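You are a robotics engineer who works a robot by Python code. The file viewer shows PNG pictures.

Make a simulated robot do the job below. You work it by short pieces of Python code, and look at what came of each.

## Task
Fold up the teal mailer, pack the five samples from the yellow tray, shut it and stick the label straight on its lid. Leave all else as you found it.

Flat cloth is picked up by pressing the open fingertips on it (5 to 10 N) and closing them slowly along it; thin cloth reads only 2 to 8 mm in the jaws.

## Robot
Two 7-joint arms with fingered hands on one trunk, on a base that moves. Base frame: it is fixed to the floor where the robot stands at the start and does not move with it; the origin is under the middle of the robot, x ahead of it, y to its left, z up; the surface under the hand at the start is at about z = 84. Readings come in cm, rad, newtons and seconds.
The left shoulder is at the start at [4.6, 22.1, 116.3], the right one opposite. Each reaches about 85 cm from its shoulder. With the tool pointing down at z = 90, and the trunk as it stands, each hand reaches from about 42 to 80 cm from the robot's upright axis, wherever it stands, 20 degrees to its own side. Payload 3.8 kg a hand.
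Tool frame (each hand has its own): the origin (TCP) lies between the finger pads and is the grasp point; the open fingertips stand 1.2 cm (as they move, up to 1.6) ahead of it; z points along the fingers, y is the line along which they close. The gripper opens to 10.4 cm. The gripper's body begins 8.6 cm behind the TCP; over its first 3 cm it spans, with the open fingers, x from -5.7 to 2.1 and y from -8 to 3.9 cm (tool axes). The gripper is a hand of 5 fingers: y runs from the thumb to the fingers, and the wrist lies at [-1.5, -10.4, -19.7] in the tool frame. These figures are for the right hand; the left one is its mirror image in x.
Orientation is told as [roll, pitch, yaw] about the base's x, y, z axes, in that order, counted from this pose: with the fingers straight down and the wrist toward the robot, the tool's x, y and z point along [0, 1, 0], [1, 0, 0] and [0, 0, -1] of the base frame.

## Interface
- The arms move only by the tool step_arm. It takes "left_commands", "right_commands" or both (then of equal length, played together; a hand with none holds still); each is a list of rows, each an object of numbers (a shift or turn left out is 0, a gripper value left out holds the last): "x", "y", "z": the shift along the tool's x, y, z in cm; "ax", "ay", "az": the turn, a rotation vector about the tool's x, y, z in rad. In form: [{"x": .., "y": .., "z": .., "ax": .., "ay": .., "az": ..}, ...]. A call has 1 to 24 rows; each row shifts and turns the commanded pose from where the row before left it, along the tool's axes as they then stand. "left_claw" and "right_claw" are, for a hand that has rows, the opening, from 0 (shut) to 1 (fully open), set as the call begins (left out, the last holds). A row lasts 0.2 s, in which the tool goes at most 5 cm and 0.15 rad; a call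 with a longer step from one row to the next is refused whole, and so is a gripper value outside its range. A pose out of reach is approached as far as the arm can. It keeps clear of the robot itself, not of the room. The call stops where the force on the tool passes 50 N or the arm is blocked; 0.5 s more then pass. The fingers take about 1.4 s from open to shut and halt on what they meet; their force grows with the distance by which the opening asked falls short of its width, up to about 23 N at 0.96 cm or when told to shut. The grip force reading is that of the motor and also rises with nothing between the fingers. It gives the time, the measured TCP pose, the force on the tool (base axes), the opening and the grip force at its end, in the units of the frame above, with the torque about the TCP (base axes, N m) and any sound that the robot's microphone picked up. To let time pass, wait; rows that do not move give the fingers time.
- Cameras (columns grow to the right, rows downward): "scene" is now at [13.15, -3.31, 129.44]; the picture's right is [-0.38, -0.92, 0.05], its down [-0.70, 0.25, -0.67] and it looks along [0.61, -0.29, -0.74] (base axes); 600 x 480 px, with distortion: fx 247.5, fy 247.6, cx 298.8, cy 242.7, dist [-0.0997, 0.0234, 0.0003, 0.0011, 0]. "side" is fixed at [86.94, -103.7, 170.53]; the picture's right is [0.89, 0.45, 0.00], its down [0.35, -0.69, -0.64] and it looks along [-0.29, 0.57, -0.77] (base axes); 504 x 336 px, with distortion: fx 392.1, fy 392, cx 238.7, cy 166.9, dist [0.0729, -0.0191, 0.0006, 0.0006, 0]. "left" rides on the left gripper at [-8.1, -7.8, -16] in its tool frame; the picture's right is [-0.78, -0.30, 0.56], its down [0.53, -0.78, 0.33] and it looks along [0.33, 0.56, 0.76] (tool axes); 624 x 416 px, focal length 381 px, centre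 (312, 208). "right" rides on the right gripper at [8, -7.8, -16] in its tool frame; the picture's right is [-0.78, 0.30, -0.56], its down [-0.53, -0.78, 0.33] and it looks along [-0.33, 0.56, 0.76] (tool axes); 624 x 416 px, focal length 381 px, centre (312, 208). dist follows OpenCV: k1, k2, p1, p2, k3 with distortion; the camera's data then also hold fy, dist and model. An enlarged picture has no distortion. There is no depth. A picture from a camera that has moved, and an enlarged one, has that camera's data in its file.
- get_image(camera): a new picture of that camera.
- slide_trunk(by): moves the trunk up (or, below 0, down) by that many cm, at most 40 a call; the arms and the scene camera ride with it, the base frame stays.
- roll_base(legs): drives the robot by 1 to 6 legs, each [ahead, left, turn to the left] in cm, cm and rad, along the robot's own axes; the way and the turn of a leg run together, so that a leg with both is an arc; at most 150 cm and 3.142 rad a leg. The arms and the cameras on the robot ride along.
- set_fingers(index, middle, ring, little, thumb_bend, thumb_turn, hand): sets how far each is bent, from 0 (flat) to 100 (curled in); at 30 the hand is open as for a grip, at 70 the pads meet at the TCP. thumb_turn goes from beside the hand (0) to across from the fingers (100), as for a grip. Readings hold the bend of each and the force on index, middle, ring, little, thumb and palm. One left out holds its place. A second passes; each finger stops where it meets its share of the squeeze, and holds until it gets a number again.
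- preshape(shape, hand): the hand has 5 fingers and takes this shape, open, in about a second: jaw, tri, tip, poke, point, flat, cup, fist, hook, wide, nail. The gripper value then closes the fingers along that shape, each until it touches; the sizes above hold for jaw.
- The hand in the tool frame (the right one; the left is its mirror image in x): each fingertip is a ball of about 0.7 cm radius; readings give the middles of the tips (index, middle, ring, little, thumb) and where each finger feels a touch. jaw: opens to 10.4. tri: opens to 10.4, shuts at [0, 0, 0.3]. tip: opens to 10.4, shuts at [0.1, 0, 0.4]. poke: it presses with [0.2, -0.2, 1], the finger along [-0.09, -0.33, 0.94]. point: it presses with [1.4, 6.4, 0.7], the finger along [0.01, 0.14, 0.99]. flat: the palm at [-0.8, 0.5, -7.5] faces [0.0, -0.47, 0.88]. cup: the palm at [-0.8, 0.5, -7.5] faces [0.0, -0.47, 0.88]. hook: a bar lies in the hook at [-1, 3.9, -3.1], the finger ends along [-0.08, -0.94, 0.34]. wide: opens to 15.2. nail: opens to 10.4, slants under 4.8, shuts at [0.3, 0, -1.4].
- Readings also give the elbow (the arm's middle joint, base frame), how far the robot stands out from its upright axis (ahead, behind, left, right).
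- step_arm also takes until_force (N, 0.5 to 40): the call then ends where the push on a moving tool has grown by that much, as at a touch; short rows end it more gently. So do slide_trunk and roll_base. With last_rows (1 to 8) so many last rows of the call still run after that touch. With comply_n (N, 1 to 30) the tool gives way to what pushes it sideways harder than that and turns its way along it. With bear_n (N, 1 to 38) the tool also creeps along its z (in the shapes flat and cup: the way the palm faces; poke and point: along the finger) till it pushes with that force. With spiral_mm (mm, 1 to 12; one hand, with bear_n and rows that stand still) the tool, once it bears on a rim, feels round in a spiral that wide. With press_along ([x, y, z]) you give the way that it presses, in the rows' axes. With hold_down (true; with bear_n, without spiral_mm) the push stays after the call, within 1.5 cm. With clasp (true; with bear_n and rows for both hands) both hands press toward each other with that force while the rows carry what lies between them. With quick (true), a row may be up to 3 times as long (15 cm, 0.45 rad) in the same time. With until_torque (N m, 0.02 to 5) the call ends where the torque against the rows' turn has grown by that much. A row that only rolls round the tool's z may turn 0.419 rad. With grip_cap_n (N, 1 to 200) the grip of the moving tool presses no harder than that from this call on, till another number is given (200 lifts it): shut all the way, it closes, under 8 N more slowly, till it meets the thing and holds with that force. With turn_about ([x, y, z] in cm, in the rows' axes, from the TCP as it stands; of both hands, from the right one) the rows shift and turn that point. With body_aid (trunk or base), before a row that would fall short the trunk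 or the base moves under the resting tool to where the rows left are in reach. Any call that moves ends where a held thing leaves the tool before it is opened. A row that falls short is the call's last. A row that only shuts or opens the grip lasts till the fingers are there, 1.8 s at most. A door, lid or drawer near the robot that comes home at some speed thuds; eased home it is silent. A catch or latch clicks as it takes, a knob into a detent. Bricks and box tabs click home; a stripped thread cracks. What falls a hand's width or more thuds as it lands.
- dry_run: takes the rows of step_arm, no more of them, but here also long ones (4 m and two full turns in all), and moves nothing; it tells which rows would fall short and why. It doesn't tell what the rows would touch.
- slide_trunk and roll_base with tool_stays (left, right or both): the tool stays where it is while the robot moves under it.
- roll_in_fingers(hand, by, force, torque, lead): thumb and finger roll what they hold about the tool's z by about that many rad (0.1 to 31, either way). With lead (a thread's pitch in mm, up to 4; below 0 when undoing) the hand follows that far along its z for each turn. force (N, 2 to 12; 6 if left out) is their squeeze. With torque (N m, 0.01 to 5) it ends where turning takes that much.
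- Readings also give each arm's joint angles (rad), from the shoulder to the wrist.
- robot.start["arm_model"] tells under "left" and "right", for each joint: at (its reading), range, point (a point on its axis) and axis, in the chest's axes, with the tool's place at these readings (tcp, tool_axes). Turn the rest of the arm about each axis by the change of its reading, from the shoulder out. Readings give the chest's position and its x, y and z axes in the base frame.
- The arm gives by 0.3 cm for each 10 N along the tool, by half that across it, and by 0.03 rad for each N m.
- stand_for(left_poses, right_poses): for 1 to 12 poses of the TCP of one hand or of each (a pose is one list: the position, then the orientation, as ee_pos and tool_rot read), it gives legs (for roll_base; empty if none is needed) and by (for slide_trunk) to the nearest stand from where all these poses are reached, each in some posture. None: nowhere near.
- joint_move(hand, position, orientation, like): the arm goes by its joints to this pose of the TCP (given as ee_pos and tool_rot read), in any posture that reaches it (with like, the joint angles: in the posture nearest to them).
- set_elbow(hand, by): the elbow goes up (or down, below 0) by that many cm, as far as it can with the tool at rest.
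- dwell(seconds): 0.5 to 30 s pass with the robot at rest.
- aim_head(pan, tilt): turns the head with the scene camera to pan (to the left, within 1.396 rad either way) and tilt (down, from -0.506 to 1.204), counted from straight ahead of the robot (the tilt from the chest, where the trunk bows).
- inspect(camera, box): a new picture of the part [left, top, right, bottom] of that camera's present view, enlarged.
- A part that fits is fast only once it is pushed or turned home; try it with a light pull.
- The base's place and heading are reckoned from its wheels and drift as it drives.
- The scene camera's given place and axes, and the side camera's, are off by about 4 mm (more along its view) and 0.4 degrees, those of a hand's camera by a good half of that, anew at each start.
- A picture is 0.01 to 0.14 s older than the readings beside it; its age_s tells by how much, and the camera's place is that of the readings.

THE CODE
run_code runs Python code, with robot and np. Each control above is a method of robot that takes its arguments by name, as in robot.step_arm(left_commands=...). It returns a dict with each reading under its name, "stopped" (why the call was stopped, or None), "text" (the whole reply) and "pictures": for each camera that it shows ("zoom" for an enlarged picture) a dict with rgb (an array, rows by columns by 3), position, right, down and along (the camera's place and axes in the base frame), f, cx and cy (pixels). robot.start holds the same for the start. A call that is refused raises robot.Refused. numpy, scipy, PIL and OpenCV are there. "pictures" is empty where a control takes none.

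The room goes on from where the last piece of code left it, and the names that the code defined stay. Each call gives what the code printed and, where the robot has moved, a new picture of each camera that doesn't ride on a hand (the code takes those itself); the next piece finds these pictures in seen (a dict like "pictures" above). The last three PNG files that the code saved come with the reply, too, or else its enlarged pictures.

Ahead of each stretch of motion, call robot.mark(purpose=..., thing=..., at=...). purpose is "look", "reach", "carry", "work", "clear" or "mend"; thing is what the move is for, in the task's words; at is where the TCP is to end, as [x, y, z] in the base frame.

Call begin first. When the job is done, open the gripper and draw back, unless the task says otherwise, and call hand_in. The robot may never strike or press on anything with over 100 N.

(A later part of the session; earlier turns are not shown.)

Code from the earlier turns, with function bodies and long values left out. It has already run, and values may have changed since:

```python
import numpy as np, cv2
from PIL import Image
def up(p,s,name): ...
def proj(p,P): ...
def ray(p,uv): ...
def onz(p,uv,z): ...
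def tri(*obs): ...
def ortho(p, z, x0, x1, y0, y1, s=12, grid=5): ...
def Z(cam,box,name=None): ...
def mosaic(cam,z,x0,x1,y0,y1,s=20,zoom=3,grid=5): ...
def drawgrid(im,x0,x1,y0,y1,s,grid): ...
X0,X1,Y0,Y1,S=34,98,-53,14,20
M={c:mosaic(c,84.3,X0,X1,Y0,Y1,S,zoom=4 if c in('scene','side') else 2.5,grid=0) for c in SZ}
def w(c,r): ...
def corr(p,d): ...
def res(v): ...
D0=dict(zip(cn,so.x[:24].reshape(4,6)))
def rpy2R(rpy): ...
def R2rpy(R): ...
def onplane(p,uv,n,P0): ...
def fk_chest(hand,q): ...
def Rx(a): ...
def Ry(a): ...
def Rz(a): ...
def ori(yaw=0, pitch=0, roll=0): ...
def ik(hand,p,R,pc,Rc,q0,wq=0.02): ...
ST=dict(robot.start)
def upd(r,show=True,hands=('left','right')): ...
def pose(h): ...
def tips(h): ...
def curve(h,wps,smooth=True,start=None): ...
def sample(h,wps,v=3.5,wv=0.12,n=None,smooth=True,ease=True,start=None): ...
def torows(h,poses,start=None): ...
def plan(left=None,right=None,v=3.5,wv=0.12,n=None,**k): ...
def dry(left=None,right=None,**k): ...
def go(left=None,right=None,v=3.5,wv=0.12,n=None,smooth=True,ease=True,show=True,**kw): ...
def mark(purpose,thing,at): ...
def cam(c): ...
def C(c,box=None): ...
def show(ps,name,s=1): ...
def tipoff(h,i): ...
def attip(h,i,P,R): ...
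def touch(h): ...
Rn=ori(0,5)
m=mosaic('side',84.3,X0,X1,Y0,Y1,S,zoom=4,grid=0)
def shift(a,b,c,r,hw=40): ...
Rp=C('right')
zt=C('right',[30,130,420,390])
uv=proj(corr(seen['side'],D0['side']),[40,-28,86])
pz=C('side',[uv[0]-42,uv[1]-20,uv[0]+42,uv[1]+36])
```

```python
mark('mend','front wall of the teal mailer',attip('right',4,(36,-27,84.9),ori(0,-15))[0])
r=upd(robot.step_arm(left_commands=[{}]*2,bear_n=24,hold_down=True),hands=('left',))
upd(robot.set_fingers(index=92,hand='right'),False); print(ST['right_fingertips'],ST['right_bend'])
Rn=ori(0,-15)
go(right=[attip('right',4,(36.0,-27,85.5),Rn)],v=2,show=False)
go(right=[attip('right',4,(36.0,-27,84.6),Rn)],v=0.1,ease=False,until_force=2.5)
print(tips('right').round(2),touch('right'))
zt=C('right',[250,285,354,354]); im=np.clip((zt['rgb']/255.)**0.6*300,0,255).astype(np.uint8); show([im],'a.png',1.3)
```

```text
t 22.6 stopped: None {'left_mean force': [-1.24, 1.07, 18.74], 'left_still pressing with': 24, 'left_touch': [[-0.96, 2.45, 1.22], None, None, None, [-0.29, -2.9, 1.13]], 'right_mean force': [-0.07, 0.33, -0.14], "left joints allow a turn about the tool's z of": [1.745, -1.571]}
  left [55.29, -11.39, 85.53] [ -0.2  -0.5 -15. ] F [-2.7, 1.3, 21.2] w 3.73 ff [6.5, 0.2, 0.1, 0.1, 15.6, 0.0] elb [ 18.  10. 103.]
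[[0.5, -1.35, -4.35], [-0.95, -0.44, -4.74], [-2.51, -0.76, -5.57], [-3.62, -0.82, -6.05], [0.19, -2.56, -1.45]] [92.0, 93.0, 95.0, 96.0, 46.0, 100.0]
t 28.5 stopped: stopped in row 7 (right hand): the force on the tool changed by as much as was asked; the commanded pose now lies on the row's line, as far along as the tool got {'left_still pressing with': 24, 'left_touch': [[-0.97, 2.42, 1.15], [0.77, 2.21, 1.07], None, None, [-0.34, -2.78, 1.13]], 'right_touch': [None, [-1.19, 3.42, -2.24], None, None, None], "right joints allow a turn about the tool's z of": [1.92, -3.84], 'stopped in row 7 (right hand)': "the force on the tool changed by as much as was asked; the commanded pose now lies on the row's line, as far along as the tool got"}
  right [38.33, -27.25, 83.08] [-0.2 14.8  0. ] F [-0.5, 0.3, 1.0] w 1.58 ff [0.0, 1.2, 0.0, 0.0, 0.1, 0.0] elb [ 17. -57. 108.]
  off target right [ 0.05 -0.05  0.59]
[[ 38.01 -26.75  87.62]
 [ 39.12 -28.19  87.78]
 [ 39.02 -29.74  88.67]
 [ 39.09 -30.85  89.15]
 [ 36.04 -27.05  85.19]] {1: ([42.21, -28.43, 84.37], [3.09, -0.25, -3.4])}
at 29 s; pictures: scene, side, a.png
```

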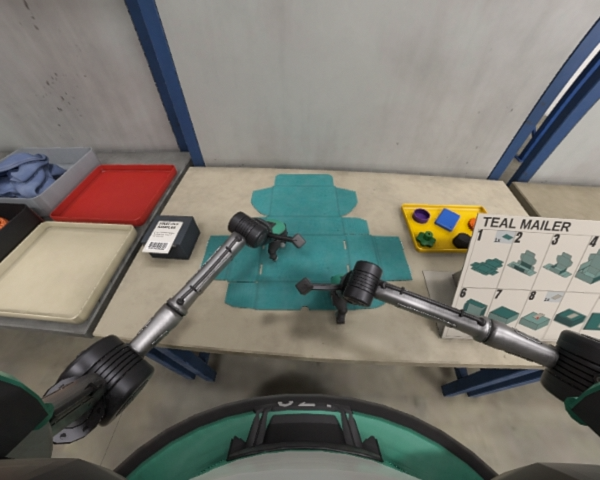

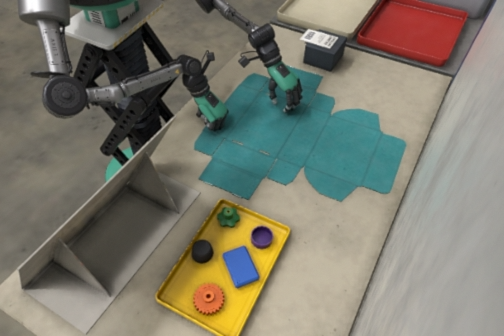

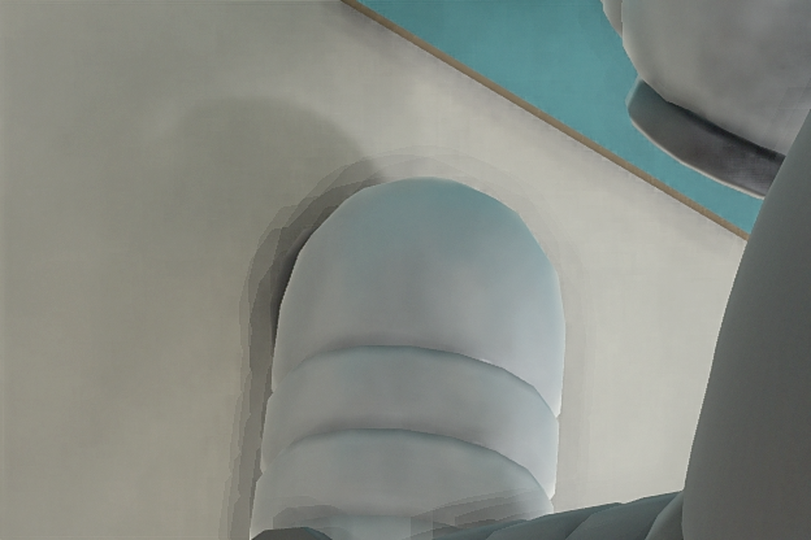

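```python
zt=C('right',[310,245,414,314]); im=np.clip((zt['rgb']/255.)**0.6*300,0,255).astype(np.uint8)
p,R=pose('right'); T=tips('right')
im=np.ascontiguousarray(im)
for i,rr in((0,0.7),(4,0.8)):
    uv=proj(zt,T[i]); d=(T[i]-zt['position'])@zt['along']; cv2.circle(im,tuple(int(a) for a in uv),int(rr*zt['f']/d),(255,0,0),1); print(uv,zt['f']/d)
z2=C('right',[230,160,440,300]); im2=np.clip((z2['rgb']/255.)**0.6*300,0,255).astype(np.uint8)
show([im,im2],'a.png',1.1)
uv=proj(corr(seen['scene'],D0['scene']),T[4]); pz=C('scene',[uv[0]-30,uv[1]-35,uv[0]+30,uv[1]+13]); show([pz],'b.png')
```

```text
[203.782 215.562] 156.77797758475702
[-61.002 471.383] 141.58738271651032
at 29 s; pictures: a.png, b.png
```

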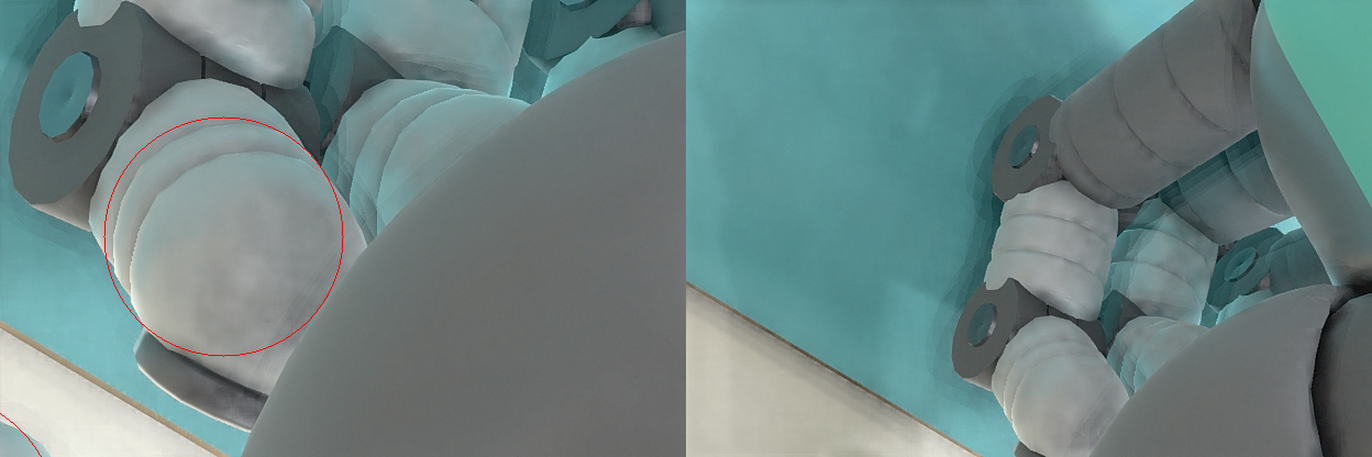

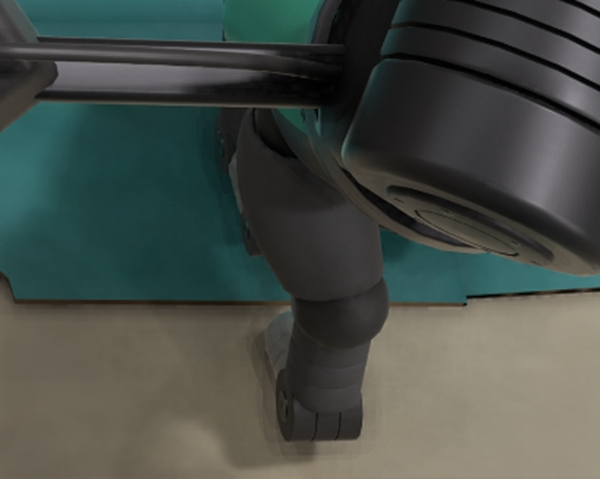

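```python
Rn=ori(0,-7)
go(right=[attip('right',4,(36.0,-27,85.2),Rn)],v=1,wv=0.06,show=False)
go(right=[attip('right',4,(36.0,-27,84.6),Rn)],v=0.08,ease=False,until_force=2.5)
print(tips('right').round(2),touch('right'))
r=upd(robot.dwell(seconds=0.5),hands=('right',));print(tips('right')[4].round(2),touch('right'))
```

```text
t 31.5 stopped: stopped in row 7 (right hand): the force on the tool changed by as much as was asked; the commanded pose now lies on the row's line, as far along as the tool got {'left_still pressing with': 24, 'left_touch': [[-1.01, 2.42, 1.28], [0.73, 2.14, 1.17], None, None, [-0.32, -2.77, 1.12]], 'right_touch': [None, None, None, None, [-0.17, -1.94, -0.8]], "right joints allow a turn about the tool's z of": [1.047, -4.014], 'stopped in row 7 (right hand)': "the force on the tool changed by as much as was asked; the commanded pose now lies on the row's line, as far along as the tool got"}
  right [38.51, -27.33, 82.98] [0.3 7.1 0.1] F [-0.1, -0.3, 2.0] w 1.54 ff [0.0, 0.0, 0.0, 0.1, 1.5, 0.0] elb [ 15. -58. 108.]
[[ 37.58 -26.86  87.44]
 [ 38.66 -28.3   87.73]
 [ 38.45 -29.87  88.59]
 [ 38.45 -30.98  89.07]
 [ 35.96 -27.14  84.76]] {4: ([36.68, -27.51, 84.01], [0.72, -0.37, -0.75])}
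t 32.0 stopped: None {'left_mean force': [-2.18, 2.41, 23.55], 'left_still pressing with': 24, 'left_touch': [[-0.94, 2.42, 1.22], [0.78, 2.23, 1.12], None, None, [-0.4, -2.8, 1.04]], 'right_mean force': [-0.24, -0.09, 0.87], 'right_touch': [None, None, None, None, [-0.17, -1.97, -0.82]]}
  right [38.62, -27.22, 82.97] [0.3 7.1 0.1] F [0.1, -0.2, 0.4] w 1.53 ff [0.0, 0.0, 0.0, 0.0, 1.1, 0.1] elb [ 15. -58. 108.]
[ 36.23 -26.98  84.85] {4: ([36.77, -27.4, 84.03], [0.53, -0.42, -0.82])}
at 32 s; pictures: scene, side
```

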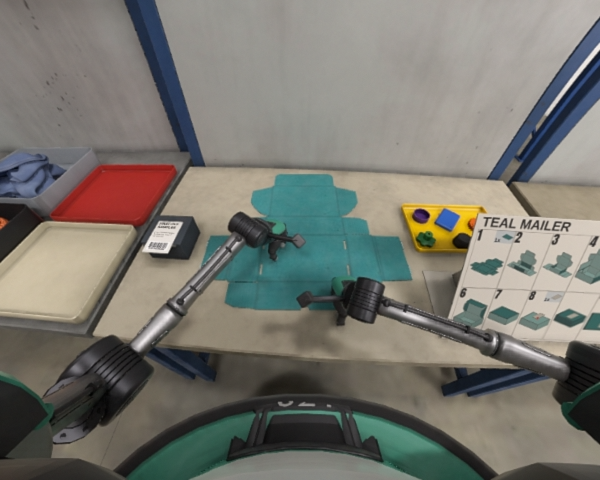

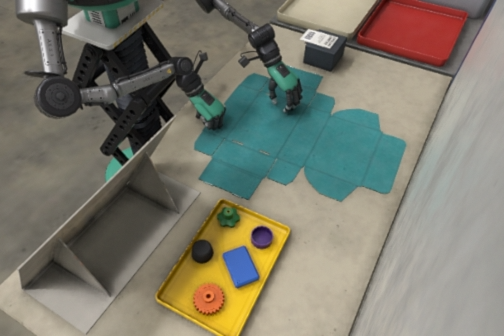

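```python
mark('work','slide the nail under the front wall',pose('right')[0]+[1,0,0])
p,R=pose('right')
go(right=[(p+[0.85,0,0],R)],v=0.1,ease=False,until_force=7,bear_n=3)
print(tips('right')[4].round(2),touch('right'))
def blankshift():
    m=mosaic('side',84.3,X0,X1,Y0,Y1,S,zoom=4,grid=0)
    print({n:shift(M['side'],m,c,r_) for n,(c,r_) in dict(sRb=(911,790),Rin=(1255,1037),Lflap=(294,272),Rfear=(1060,1185),Lfear=(270,1170)).items()})
blankshift()
zt=C('right',[130,230,370,390]); show([zt],'a.png',1.3)
```

```text
t 34.3 stopped: None {'left_still pressing with': 24, 'left_touch': [[-1.03, 2.34, 1.23], [0.81, 2.25, 1.12], None, None, [-0.31, -2.83, 1.09]], 'right_touch': [None, None, None, None, [-0.18, -2.05, -0.77]], "right joints allow a turn about the tool's z of": [1.047, -4.014]}
  right [39.3, -27.15, 82.87] [0.3 7.1 0.1] F [-1.3, 0.3, 3.6] w 1.55 ff [0.0, 0.1, 0.1, 0.0, 3.6, 0.0] elb [ 16. -58. 108.]
[ 36.81 -26.9   84.65] {4: ([37.36, -27.34, 83.89], [0.55, -0.44, -0.77])}
{'sRb': (0.27, 0.02, 0.96), 'Rin': (0.4, -0.07, 0.96), 'Lflap': (0.05, 0.2, 1.0), 'Rfear': (0.32, -0.12, 0.98), 'Lfear': (0.03, -0.1, 0.98)}
at 34 s; pictures: scene, side, a.png
```

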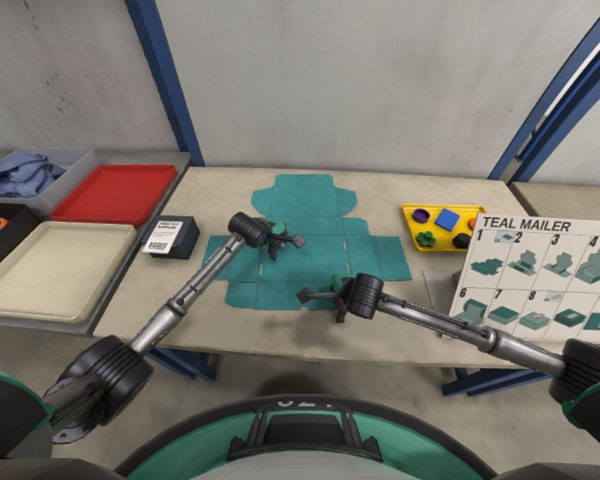

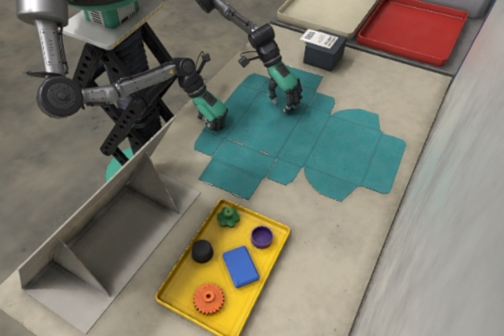

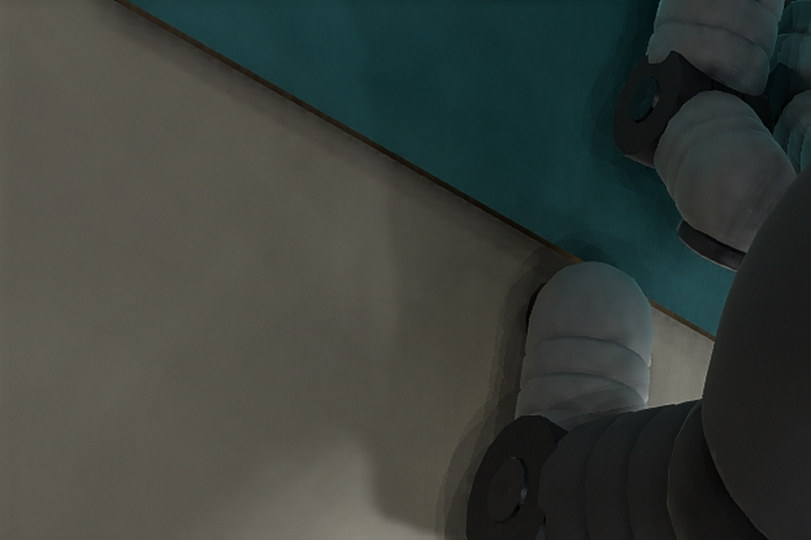

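```python
p,R=pose('right')
go(right=[(p+[0.45,0,0],R)],v=0.1,ease=False,until_force=7,bear_n=3)
print(tips('right')[4].round(2),touch('right'),ST['right_moment'],ST['left_force'],ST['left_moment'],ST['left_tool_rot'])
blankshift()
zt=C('right',[130,230,370,390]); show([zt],'a.png',1.3)
```

```text
t 35.6 stopped: None {'left_still pressing with': 24, 'left_touch': [[-0.95, 2.38, 1.21], [0.77, 2.28, 1.12], None, None, [-0.33, -2.81, 1.12]], 'right_touch': [None, None, None, None, [0.05, -2.06, -0.89]], "right joints allow a turn about the tool's z of": [1.396, -4.014]}
  right [39.6, -27.31, 82.97] [0.2 7.2 0.1] F [-4.2, -1.0, 5.2] w 1.58 ff [0.0, 0.1, 0.1, 0.1, 6.1, 0.0] elb [ 16. -57. 108.]
[ 37.11 -27.06  84.76] {4: ([37.67, -27.27, 84.11], [0.55, -0.21, -0.64])} [-0.03, 0.05, 0.04] [-0.5, 1.5, 22.1] [0.05, 0.42, 0.02] [-0.002, -0.009, -0.261]
{'sRb': (0.27, 0.02, 0.96), 'Rin': (0.4, -0.07, 0.96), 'Lflap': (0.05, 0.2, 1.0), 'Rfear': (0.32, -0.12, 0.98), 'Lfear': (0.03, -0.1, 0.98)}
at 36 s; pictures: scene, side, a.png
```

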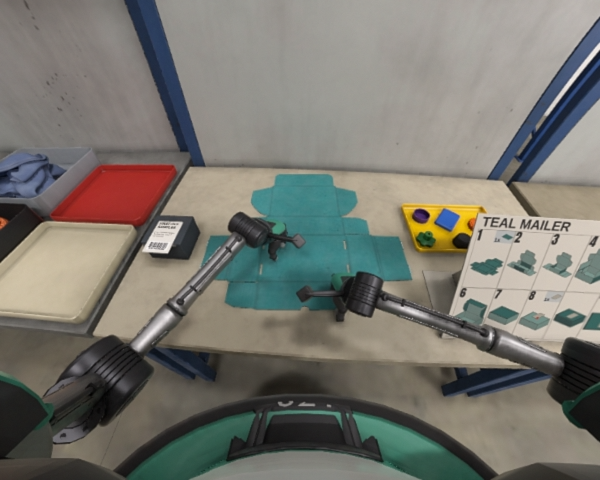

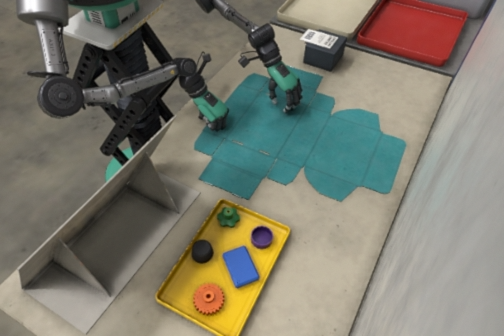

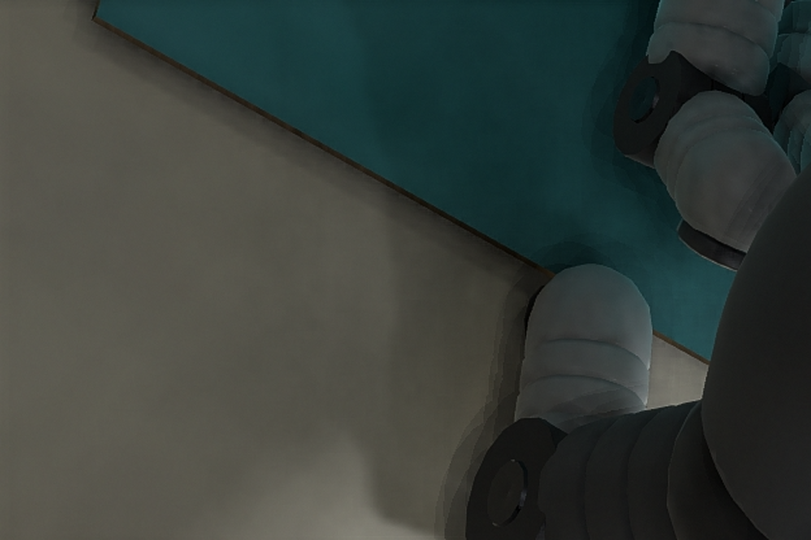

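```python
mark('work','fold up the front wall',pose('right')[0]+[0,0,1.5])
T=tips('right')[4]
go(right=[attip('right',4,T+[-0.03,0,0.08],ori(0,3)),attip('right',4,T+[-0.1,0,0.2],ori(0,13))],v=0.2,wv=0.04,ease=False,until_force=7)
print(tips('right')[4].round(2),touch('right'),ST['right_moment'],ST['left_force'],ST['left_moment'],ST['left_tool_rot'])
blankshift()
zt=C('right',[130,230,370,390]); show([zt],'a.png',1.3)
```

```text
t 37.8 stopped: None {'left_still pressing with': 24, 'left_touch': [[-1.01, 2.37, 1.24], [0.74, 2.23, 1.02], None, None, [-0.27, -2.79, 1.22]], 'right_touch': [None, None, None, None, [-0.25, -2.25, -0.63]], "right joints allow a turn about the tool's z of": [1.745, -1.396]}
  right [39.92, -27.24, 84.17] [ -0.2 -13.1   0.1] F [-3.3, 0.2, -1.1] w 1.66 ff [0.0, 0.0, 0.0, 0.0, 4.3, 0.0] elb [ 13. -58. 107.]
[ 36.88 -27.06  84.94] {4: ([37.59, -27.49, 84.27], [0.71, -0.43, -0.67])} [-0.03, 0.02, 0.02] [-0.7, 2.4, 22.5] [0.03, 0.42, 0.01] [-0.002, -0.009, -0.261]
{'sRb': (0.3, 0.02, 0.96), 'Rin': (0.45, -0.08, 0.96), 'Lflap': (0.05, 0.23, 1.0), 'Rfear': (0.32, -0.08, 0.99), 'Lfear': (-0.03, -0.0, 0.98)}
at 38 s; pictures: scene, side, a.png
```

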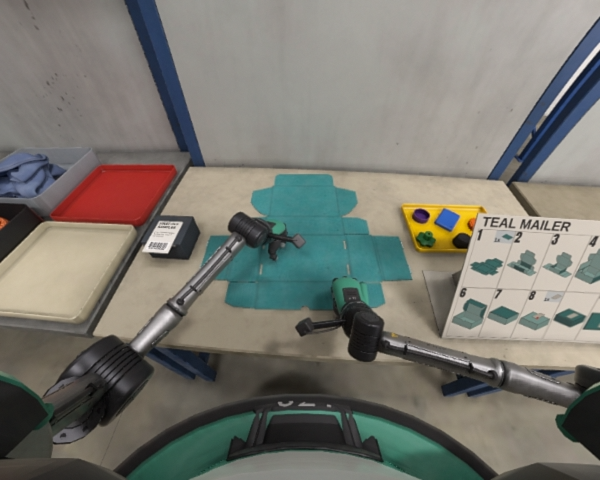

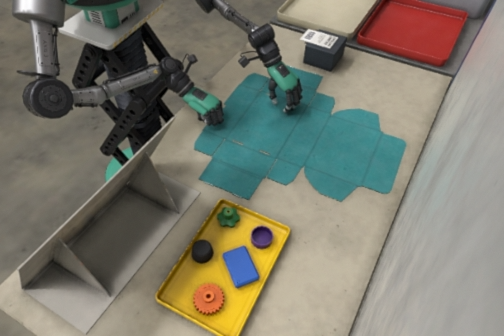

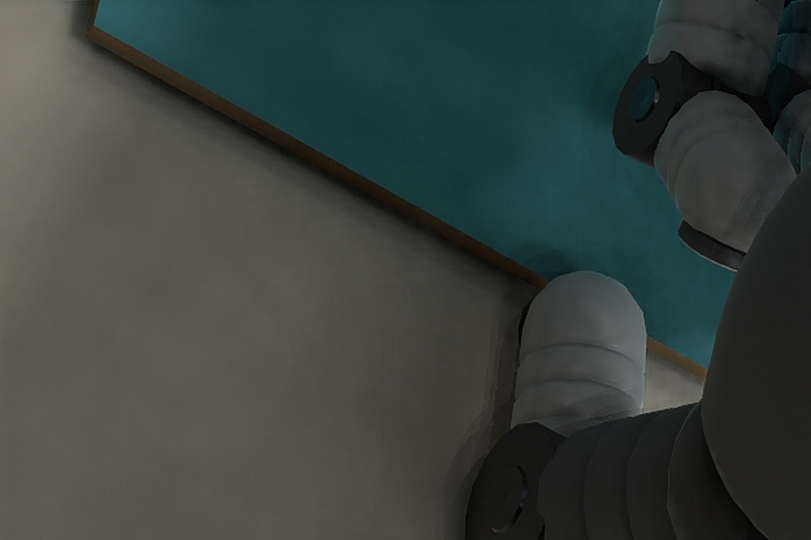

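```python
T=tips('right')[4]
go(right=[attip('right',4,T+[-0.03,0,0.5],ori(0,21)),attip('right',4,T+[0.05,0,1.4],ori(0,28))],v=0.25,wv=0.04,ease=False,until_force=7)
print(tips('right')[4].round(2),touch('right'),ST['right_moment'],ST['left_force'],ST['left_moment'],ST['left_tool_rot'])
r=robot.dwell(seconds=0.5);upd(r,False);print(r['right_mean force'],r['right_finger forces'])
blankshift()
zt=C('right',[130,230,370,390]); show([zt],'a.png',1.3)
```

```text
t 39.9 stopped: None {'left_still pressing with': 24, 'left_touch': [[-1.01, 2.42, 1.22], [0.76, 2.18, 1.1], None, None, [-0.32, -2.81, 1.05]], "right joints allow a turn about the tool's z of": [2.094, -1.92]}
  right [40.22, -27.3, 86.13] [  0.  -28.1  -0.2] F [0.2, 0.7, 0.2] w 1.53 ff [0.1, 0.0, 0.1, 0.0, 0.0, 0.0] elb [ 11. -59. 107.]
[ 37.2  -27.11  86.22] None [-0.01, -0.03, 0.0] [-2.1, 2.1, 22.7] [0.02, 0.44, 0.03] [-0.002, -0.007, -0.261]
[-0.09, 0.01, -0.14] [0.0, 0.0, 0.0, 0.0, 0.0, 0.0]
{'sRb': (0.33, 0.02, 0.96), 'Rin': (0.52, -0.1, 0.96), 'Lflap': (0.05, 0.27, 1.0), 'Rfear': (0.38, -0.13, 0.99), 'Lfear': (-0.02, -0.05, 0.98)}
at 40 s; pictures: scene, side, a.png
```

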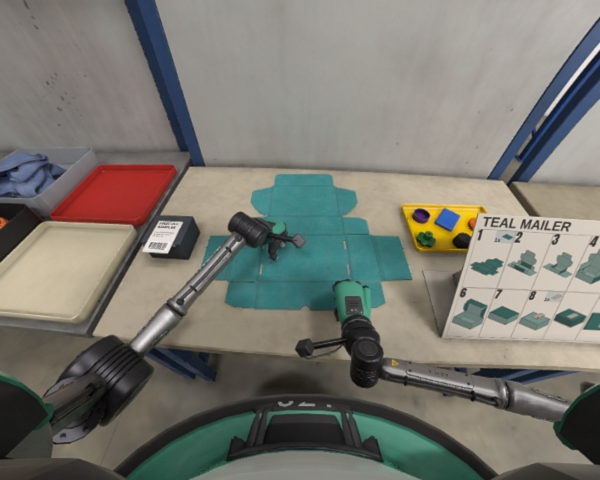

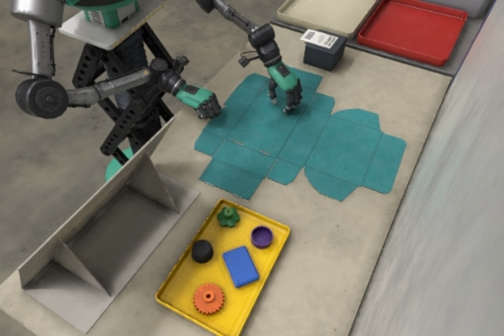

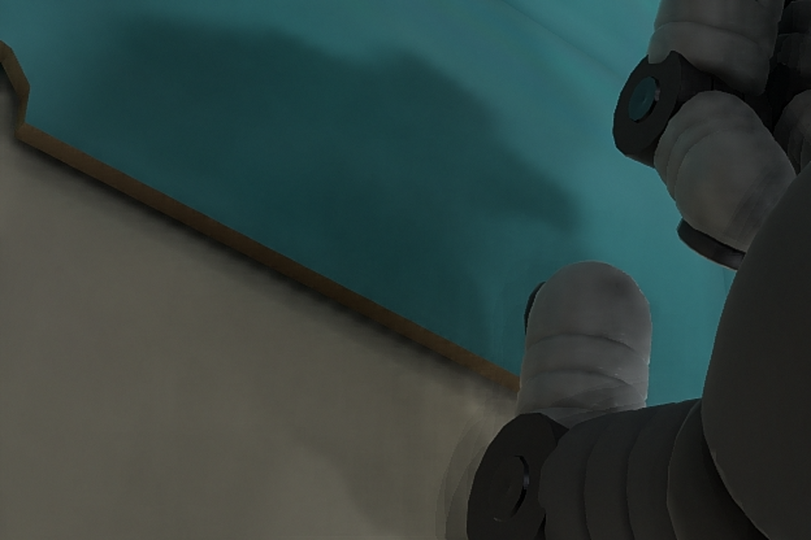

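```python
PICS=[]
Rn=ori(0,-6)
mark('mend','slide the nail under the front wall',attip('right',4,(37.4,-27,84.75),Rn)[0])
go(right=[attip('right',4,(36.5,-27,85.6),ori(0,10)),attip('right',4,(36.5,-27,84.85),Rn)],v=1,wv=0.1,show=False)
r=upd(robot.step_arm(right_commands=[{}]*2,bear_n=3),hands=('right',)); print(tips('right')[4].round(2),touch('right'))
p,R=pose('right')
go(right=[(p+[1.0,0,0],R)],v=0.12,ease=False,until_force=4,bear_n=3)
print(tips('right')[4].round(2),touch('right'))
blankshift()
zt=C('right',[130,230,370,390]); PICS.append((zt,dict(ST))); show([zt],'a.png',1.3)
```

```text
t 43.0 stopped: None {'left_mean force': [-2.37, 2.24, 23.57], 'left_still pressing with': 24, 'left_touch': [[-1.0, 2.38, 1.28], [0.82, 2.18, 1.09], None, None, [-0.26, -2.8, 1.13]], 'right_mean force': [0.04, 0.11, -0.7], "right joints allow a turn about the tool's z of": [1.047, -4.014]}
  right [39.08, -27.07, 83.07] [0.1 5.8 0.2] F [0.0, -0.5, 0.4] w 1.53 ff [0.0, 0.0, 0.0, 0.0, 0.0, 0.0] elb [ 16. -58. 108.]
[ 36.62 -26.9   84.83] None
t 44.2 stopped: stopped in row 4 (right hand): the force on the tool changed by as much as was asked; the commanded pose now lies on the row's line, as far along as the tool got {'left_still pressing with': 24, 'left_touch': [[-1.1, 2.35, 1.17], [0.83, 2.28, 1.16], None, None, [-0.32, -2.8, 1.11]], 'right_touch': [None, None, None, None, [-0.25, -2.02, -0.79]], "right joints allow a turn about the tool's z of": [1.047, -4.014], 'stopped in row 4 (right hand)': "the force on the tool changed by as much as was asked; the commanded pose now lies on the row's line, as far along as the tool got"}
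  right [39.13, -27.19, 83.07] [0.1 5.9 0.2] F [-0.7, 0.0, 2.1] w 1.51 ff [0.1, 0.1, 0.1, 0.1, 1.5, 0.1] elb [ 15. -57. 108.]
  off target right [-0.95 -0.12  0.  ]
[ 36.68 -27.02  84.83] {4: ([37.2, -27.45, 84.06], [0.53, -0.43, -0.77])}
{'sRb': (0.33, 0.02, 0.95), 'Rin': (0.52, -0.1, 0.96), 'Lflap': (0.07, 0.25, 1.0), 'Rfear': (0.37, -0.12, 0.97), 'Lfear': (-0.02, -0.05, 0.98)}
at 44 s; pictures: scene, side, a.png
```

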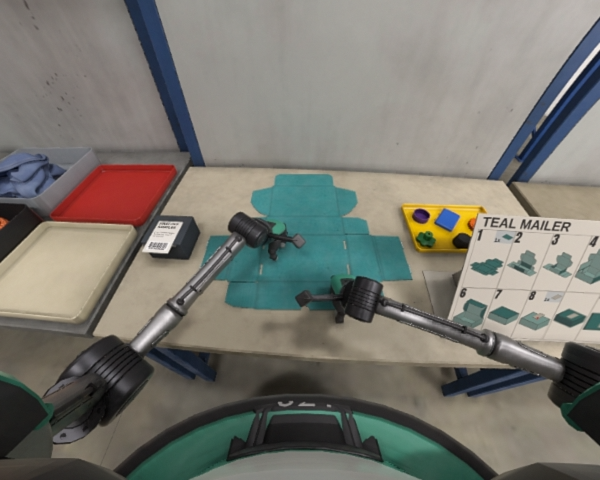

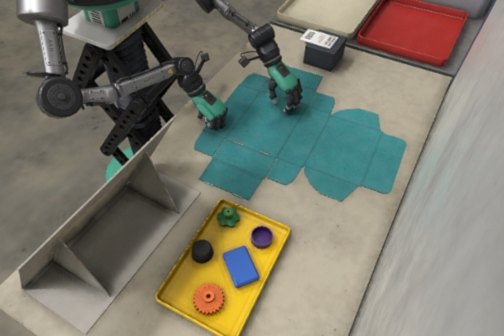

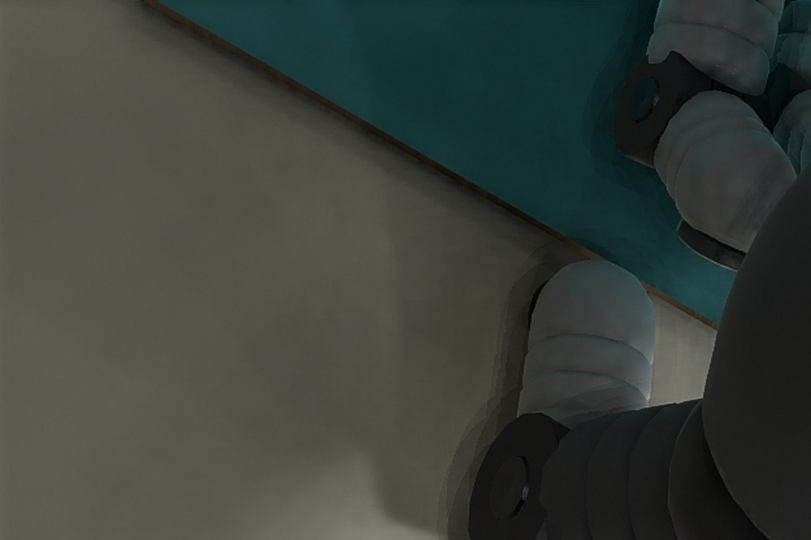

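```python
p,R=pose('right')
go(right=[(p+[0.9,0,0],R)],v=0.12,ease=False,until_force=5,bear_n=3)
print(tips('right')[4].round(2),touch('right'))
blankshift()
zt=C('right',[130,230,370,390]); PICS.append((zt,dict(ST))); show([zt],'a.png',1.3)
```

```text
t 46.2 stopped: stopped in row 8 (right hand): the force on the tool changed by as much as was asked; the commanded pose now lies on the row's line, as far along as the tool got {'left_still pressing with': 24, 'left_touch': [[-0.96, 2.52, 1.19], [0.71, 2.22, 1.1], None, None, [-0.29, -2.78, 1.12]], 'right_touch': [None, None, None, None, [-0.03, -2.12, -0.93]], "right joints allow a turn about the tool's z of": [1.047, -4.014], 'stopped in row 8 (right hand)': "the force on the tool changed by as much as was asked; the commanded pose now lies on the row's line, as far along as the tool got"}
  right [39.65, -27.11, 82.94] [0.1 5.9 0.2] F [-1.6, -1.5, 2.1] w 1.55 ff [0.1, 0.0, 0.0, 0.0, 2.9, 0.0] elb [ 16. -57. 108.]
  off target right [-0.38  0.08 -0.13]
[ 37.15 -27.02  84.72] {4: ([37.64, -27.15, 84.08], [0.49, -0.13, -0.63])}
{'sRb': (0.33, 0.02, 0.95), 'Rin': (0.52, -0.1, 0.96), 'Lflap': (0.07, 0.25, 1.0), 'Rfear': (0.4, -0.17, 0.97), 'Lfear': (0.03, -0.15, 0.98)}
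at 46 s; pictures: scene, side, a.png
```

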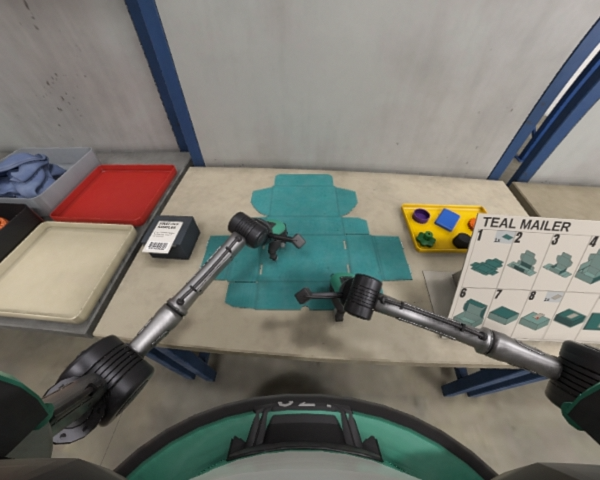

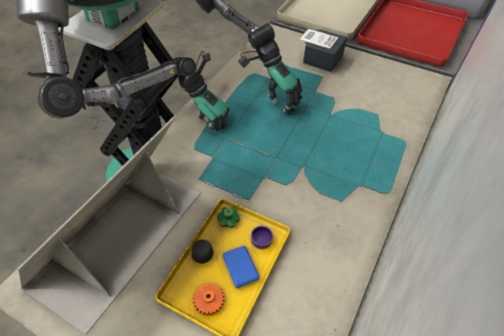

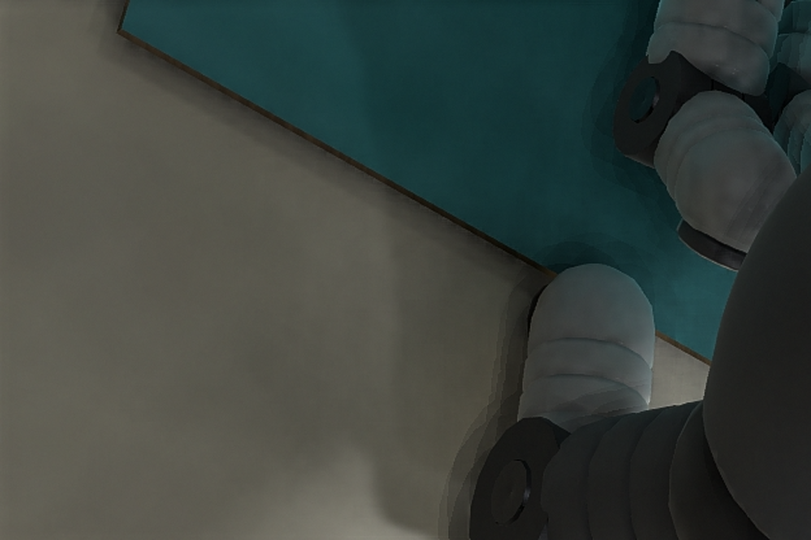

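```python
z6=C('right',[250,295,354,364]); im=np.ascontiguousarray(np.clip((z6['rgb']/255.)**0.5*330,0,255).astype(np.uint8))
T=tips('right')[4]; uv=proj(z6,T); d=(T-z6['position'])@z6['along']; cv2.circle(im,tuple(int(a) for a in uv),int(0.8*z6['f']/d),(255,0,0),1)
for xx in (37.5,37.7,37.9):
  for zz,col in((84.25,(255,255,0)),):
    a=proj(z6,[xx,-23,zz]);b=proj(z6,[xx,-30,zz]); cv2.line(im,tuple(int(k) for k in a),tuple(int(k) for k in b),col,1)
show([im],'a.png',1.6); print(z6['position'],T,uv)
```

```text
[ 33.645 -19.28   99.365] [ 37.149 -27.023  84.717] [318.114 186.485]
at 46 s; pictures: a.png
```

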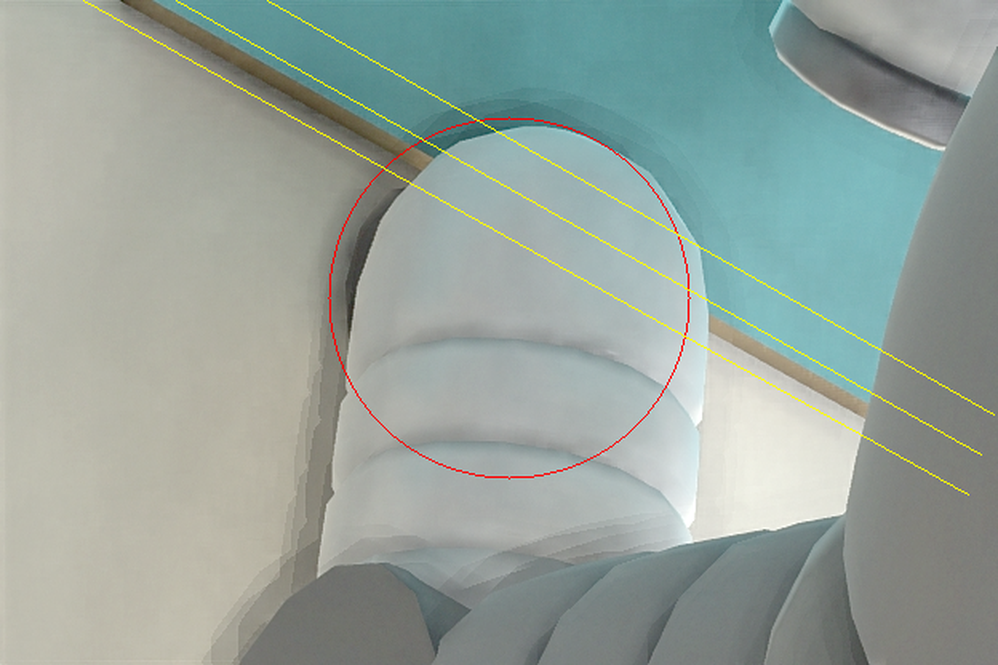

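```python
p,R=pose('right'); fw=(R.T@np.array([1,0,0.])).tolist()
mark('work','fold up the front wall',p+[0,0,1])
r=upd(robot.step_arm(right_commands=[{}]*4,bear_n=6,press_along=fw),hands=('right',)); print(tips('right')[4].round(2),touch('right'))
p,R=pose('right')
go(right=[(p+[0,0,0.7],R)],v=0.1,ease=False,bear_n=6,press_along=fw)
print(tips('right')[4].round(2),touch('right'))
blankshift()
zt=C('right',[130,230,370,390]); PICS.append((zt,dict(ST))); show([zt],'a.png',1.3)
```

```text
t 47.2 stopped: None {'left_mean force': [-1.32, 2.03, 22.09], 'left_still pressing with': 24, 'left_touch': [[-0.96, 2.49, 1.24], [0.71, 2.18, 1.24], None, None, [-0.41, -2.8, 1.08]], 'right_mean force': [-3.96, -0.67, 3.19], 'right_touch': [None, None, None, None, [-0.08, -2.11, -0.77]], "right joints allow a turn about the tool's z of": [1.047, -4.014]}
  right [39.79, -26.91, 83.06] [0.1 5.9 0.2] F [-5.3, -0.4, 3.9] w 1.59 ff [0.1, 0.1, 0.0, 0.0, 7.6, 0.1] elb [ 16. -57. 108.]
[ 37.29 -26.82  84.84] {4: ([37.77, -27.0, 84.04], [0.48, -0.18, -0.79])}
t 49.0 stopped: None {'left_still pressing with': 24, 'left_touch': [[-1.02, 2.51, 1.21], [0.66, 2.21, 1.13], None, None, [-0.27, -2.75, 1.14]], 'right_touch': [None, None, None, None, [-0.12, -2.17, -0.62]], "right joints allow a turn about the tool's z of": [1.047, -4.014]}
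  right [40.03, -27.0, 83.64] [0.1 5.7 0.2] F [-3.6, -0.6, -0.6] w 1.72 ff [0.0, 0.0, 0.0, 0.1, 3.7, 0.0] elb [ 16. -57. 108.]
[ 37.45 -26.8   85.31] {4: ([37.93, -27.13, 84.47], [0.48, -0.33, -0.84])}
{'sRb': (0.45, 0.02, 0.95), 'Rin': (0.65, -0.12, 0.94), 'Lflap': (0.07, 0.33, 1.0), 'Rfear': (0.43, -0.1, 0.98), 'Lfear': (-0.13, 0.07, 0.98)}
at 49 s; pictures: scene, side, a.png
```

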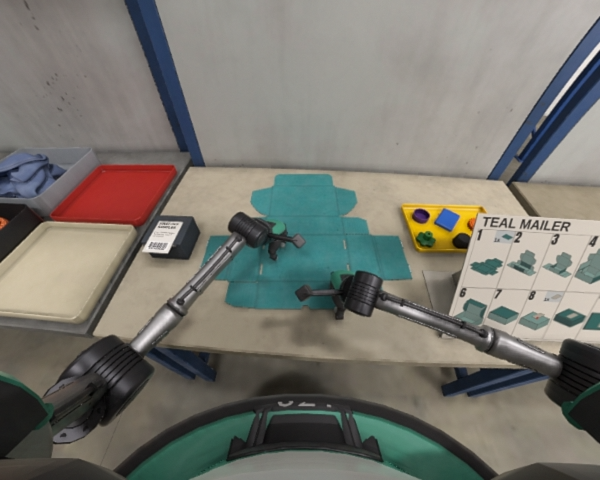

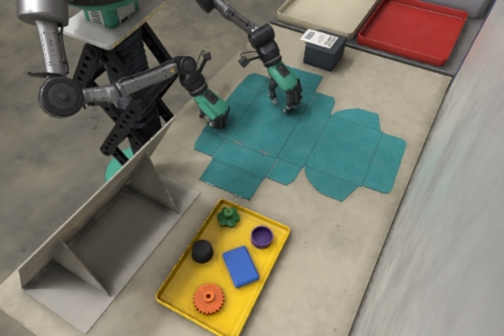

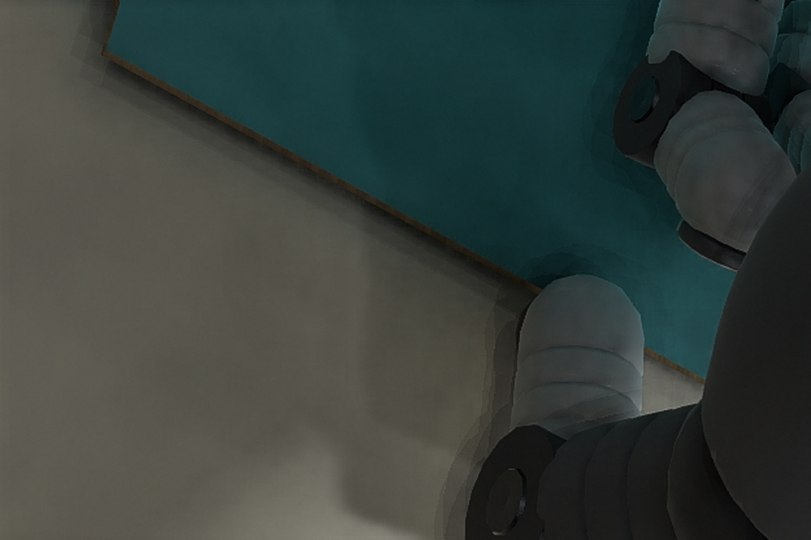

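```python
Rn=ori(0,-8)
go(right=[attip('right',4,(36.8,-26.9,85.25),ori(0,-6)),attip('right',4,(36.6,-26.9,84.86),Rn)],v=0.3,ease=False,show=False)
print(tips('right')[4].round(2),touch('right'),ST['right_force']); blankshift()
go(right=[attip('right',4,(37.4,-26.9,84.86),ori(0,-4))],v=0.1,ease=False,until_force=3.5)
print(tips('right')[4].round(2),touch('right'))
blankshift()
zt=C('right',[130,230,370,390]); PICS.append((zt,dict(ST))); show([zt],'a.png',1.3)
```

```text
[ 36.89 -26.89  84.95] None [0.0, 0.0, 0.2]
{'sRb': (0.45, 0.02, 0.95), 'Rin': (0.65, -0.12, 0.94), 'Lflap': (0.07, 0.33, 0.99), 'Rfear': (0.48, -0.17, 0.98), 'Lfear': (-0.05, -0.07, 0.98)}
t 52.1 stopped: None {'left_still pressing with': 24, 'left_touch': [[-1.04, 2.45, 1.08], [0.64, 2.1, 1.1], None, None, [-0.32, -2.78, 1.04]], 'right_touch': [None, None, None, None, [-0.23, -2.09, -0.75]], "right joints allow a turn about the tool's z of": [1.047, -4.014]}
  right [39.78, -27.25, 83.23] [0.  4.2 0.1] F [-0.6, -0.3, -1.0] w 1.62 ff [0.1, 0.0, 0.1, 0.0, 0.7, 0.0] elb [ 15. -57. 108.]
[ 37.2  -26.99  84.89] {4: ([37.75, -27.48, 84.13], [0.56, -0.49, -0.75])}
{'sRb': (0.45, 0.02, 0.95), 'Rin': (0.65, -0.12, 0.94), 'Lflap': (0.07, 0.33, 1.0), 'Rfear': (0.52, -0.2, 0.97), 'Lfear': (-0.0, -0.13, 0.98)}
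at 52 s; pictures: scene, side, a.png
```

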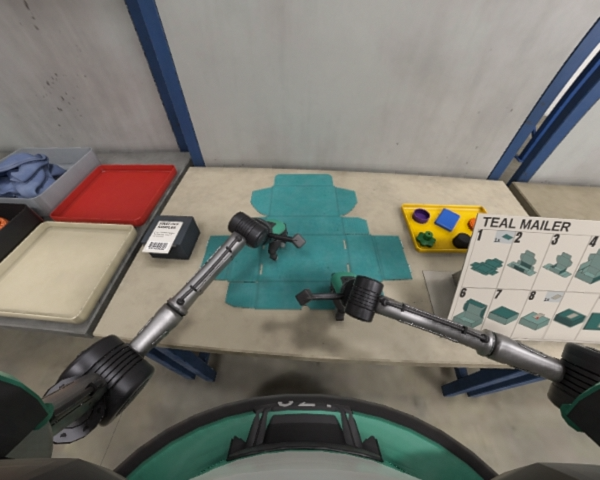

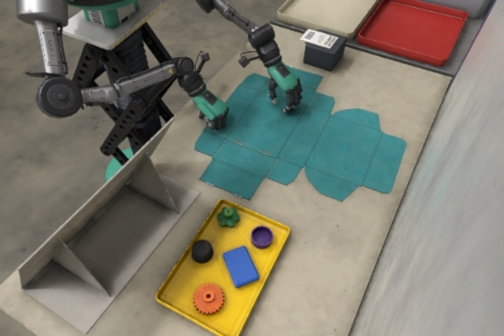

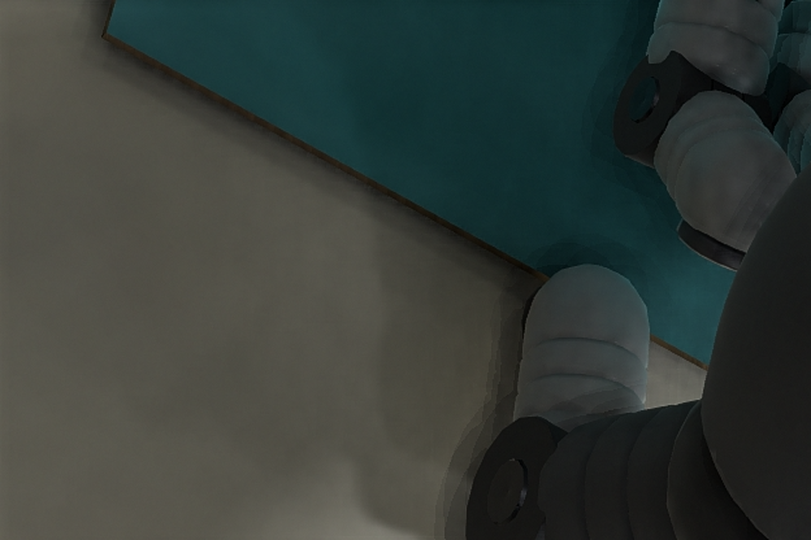

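```python
Rn=ori(0,4)
go(right=[attip('right',4,(36.75,-26.9,84.84),Rn)],v=0.3,wv=0.06,ease=False,show=False)
print(tips('right')[4].round(2),touch('right'),ST['right_force'])
go(right=[attip('right',4,(36.8,-26.9,84.6),Rn)],v=0.06,ease=False,until_force=1.5,show=False)
print(tips('right')[4].round(2),touch('right'),ST['right_force'])
p,R=pose('right'); fw=(R.T@np.array([1,0,0.])).tolist()
r=upd(robot.step_arm(right_commands=[{}]*5,bear_n=8,press_along=fw),hands=('right',)); print(tips('right')[4].round(2),touch('right'))
blankshift()
p,R=pose('right')
go(right=[(p+[0.05,0,1.0],R)],v=0.15,ease=False,bear_n=8,press_along=fw)
print(tips('right')[4].round(2),touch('right'))
blankshift()
zt=C('right',[130,230,370,390]); PICS.append((zt,dict(ST))); show([zt],'a.png',1.3)
```

```text
[ 36.86 -27.06  85.  ] None [0.4, 0.6, -0.7]
[ 36.71 -26.87  84.81] {4: ([36.71, -27.08, 83.92], [0.0, -0.21, -0.88])} [-0.4, -1.4, 0.7]
t 56.3 stopped: None {'left_mean force': [-1.2, 2.58, 24.28], 'left_still pressing with': 24, 'left_touch': [[-0.89, 2.45, 1.1], [0.7, 2.22, 1.17], None, None, [-0.32, -2.64, 1.03]], 'right_mean force': [-3.65, -0.46, 2.15], 'right_touch': [None, None, None, None, [-0.15, -2.4, -0.69]], "right joints allow a turn about the tool's z of": [1.571, -4.363]}
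  right [40.12, -27.03, 83.52] [ 0.1 -3.8  0.2] F [-6.6, -0.7, 2.5] w 1.65 ff [0.0, 0.1, 0.1, 0.1, 8.6, 0.1] elb [ 14. -58. 107.]
[ 37.23 -26.81  84.84] {4: ([37.68, -27.19, 84.05], [0.45, -0.38, -0.79])}
{'sRb': (0.47, 0.02, 0.95), 'Rin': (0.67, -0.12, 0.95), 'Lflap': (0.05, 0.35, 0.99), 'Rfear': (0.55, -0.23, 0.99), 'Lfear': (0.02, -0.18, 0.98)}
t 58.1 stopped: None {'left_still pressing with': 24, 'left_touch': [[-0.99, 2.5, 1.22], [0.65, 2.22, 1.09], None, None, [-0.26, -2.66, 1.07]], 'right_touch': [None, None, None, None, [-0.13, -2.27, -0.58]], "right joints allow a turn about the tool's z of": [1.571, -4.363]}
  right [40.35, -27.17, 84.34] [-0.1 -4.   0.1] F [-4.7, -0.4, -1.4] w 1.76 ff [0.0, 0.1, 0.1, 0.0, 4.6, 0.0] elb [ 15. -58. 107.]
[ 37.46 -26.97  85.46] {4: ([38.05, -27.3, 84.76], [0.59, -0.33, -0.7])}
{'sRb': (0.78, 0.03, 0.93), 'Rin': (1.2, -0.23, 0.91), 'Lflap': (0.08, 0.62, 0.99), 'Rfear': (0.77, -0.22, 0.95), 'Lfear': (-0.23, 0.02, 0.98)}
at 58 s; pictures: scene, side, a.png
```

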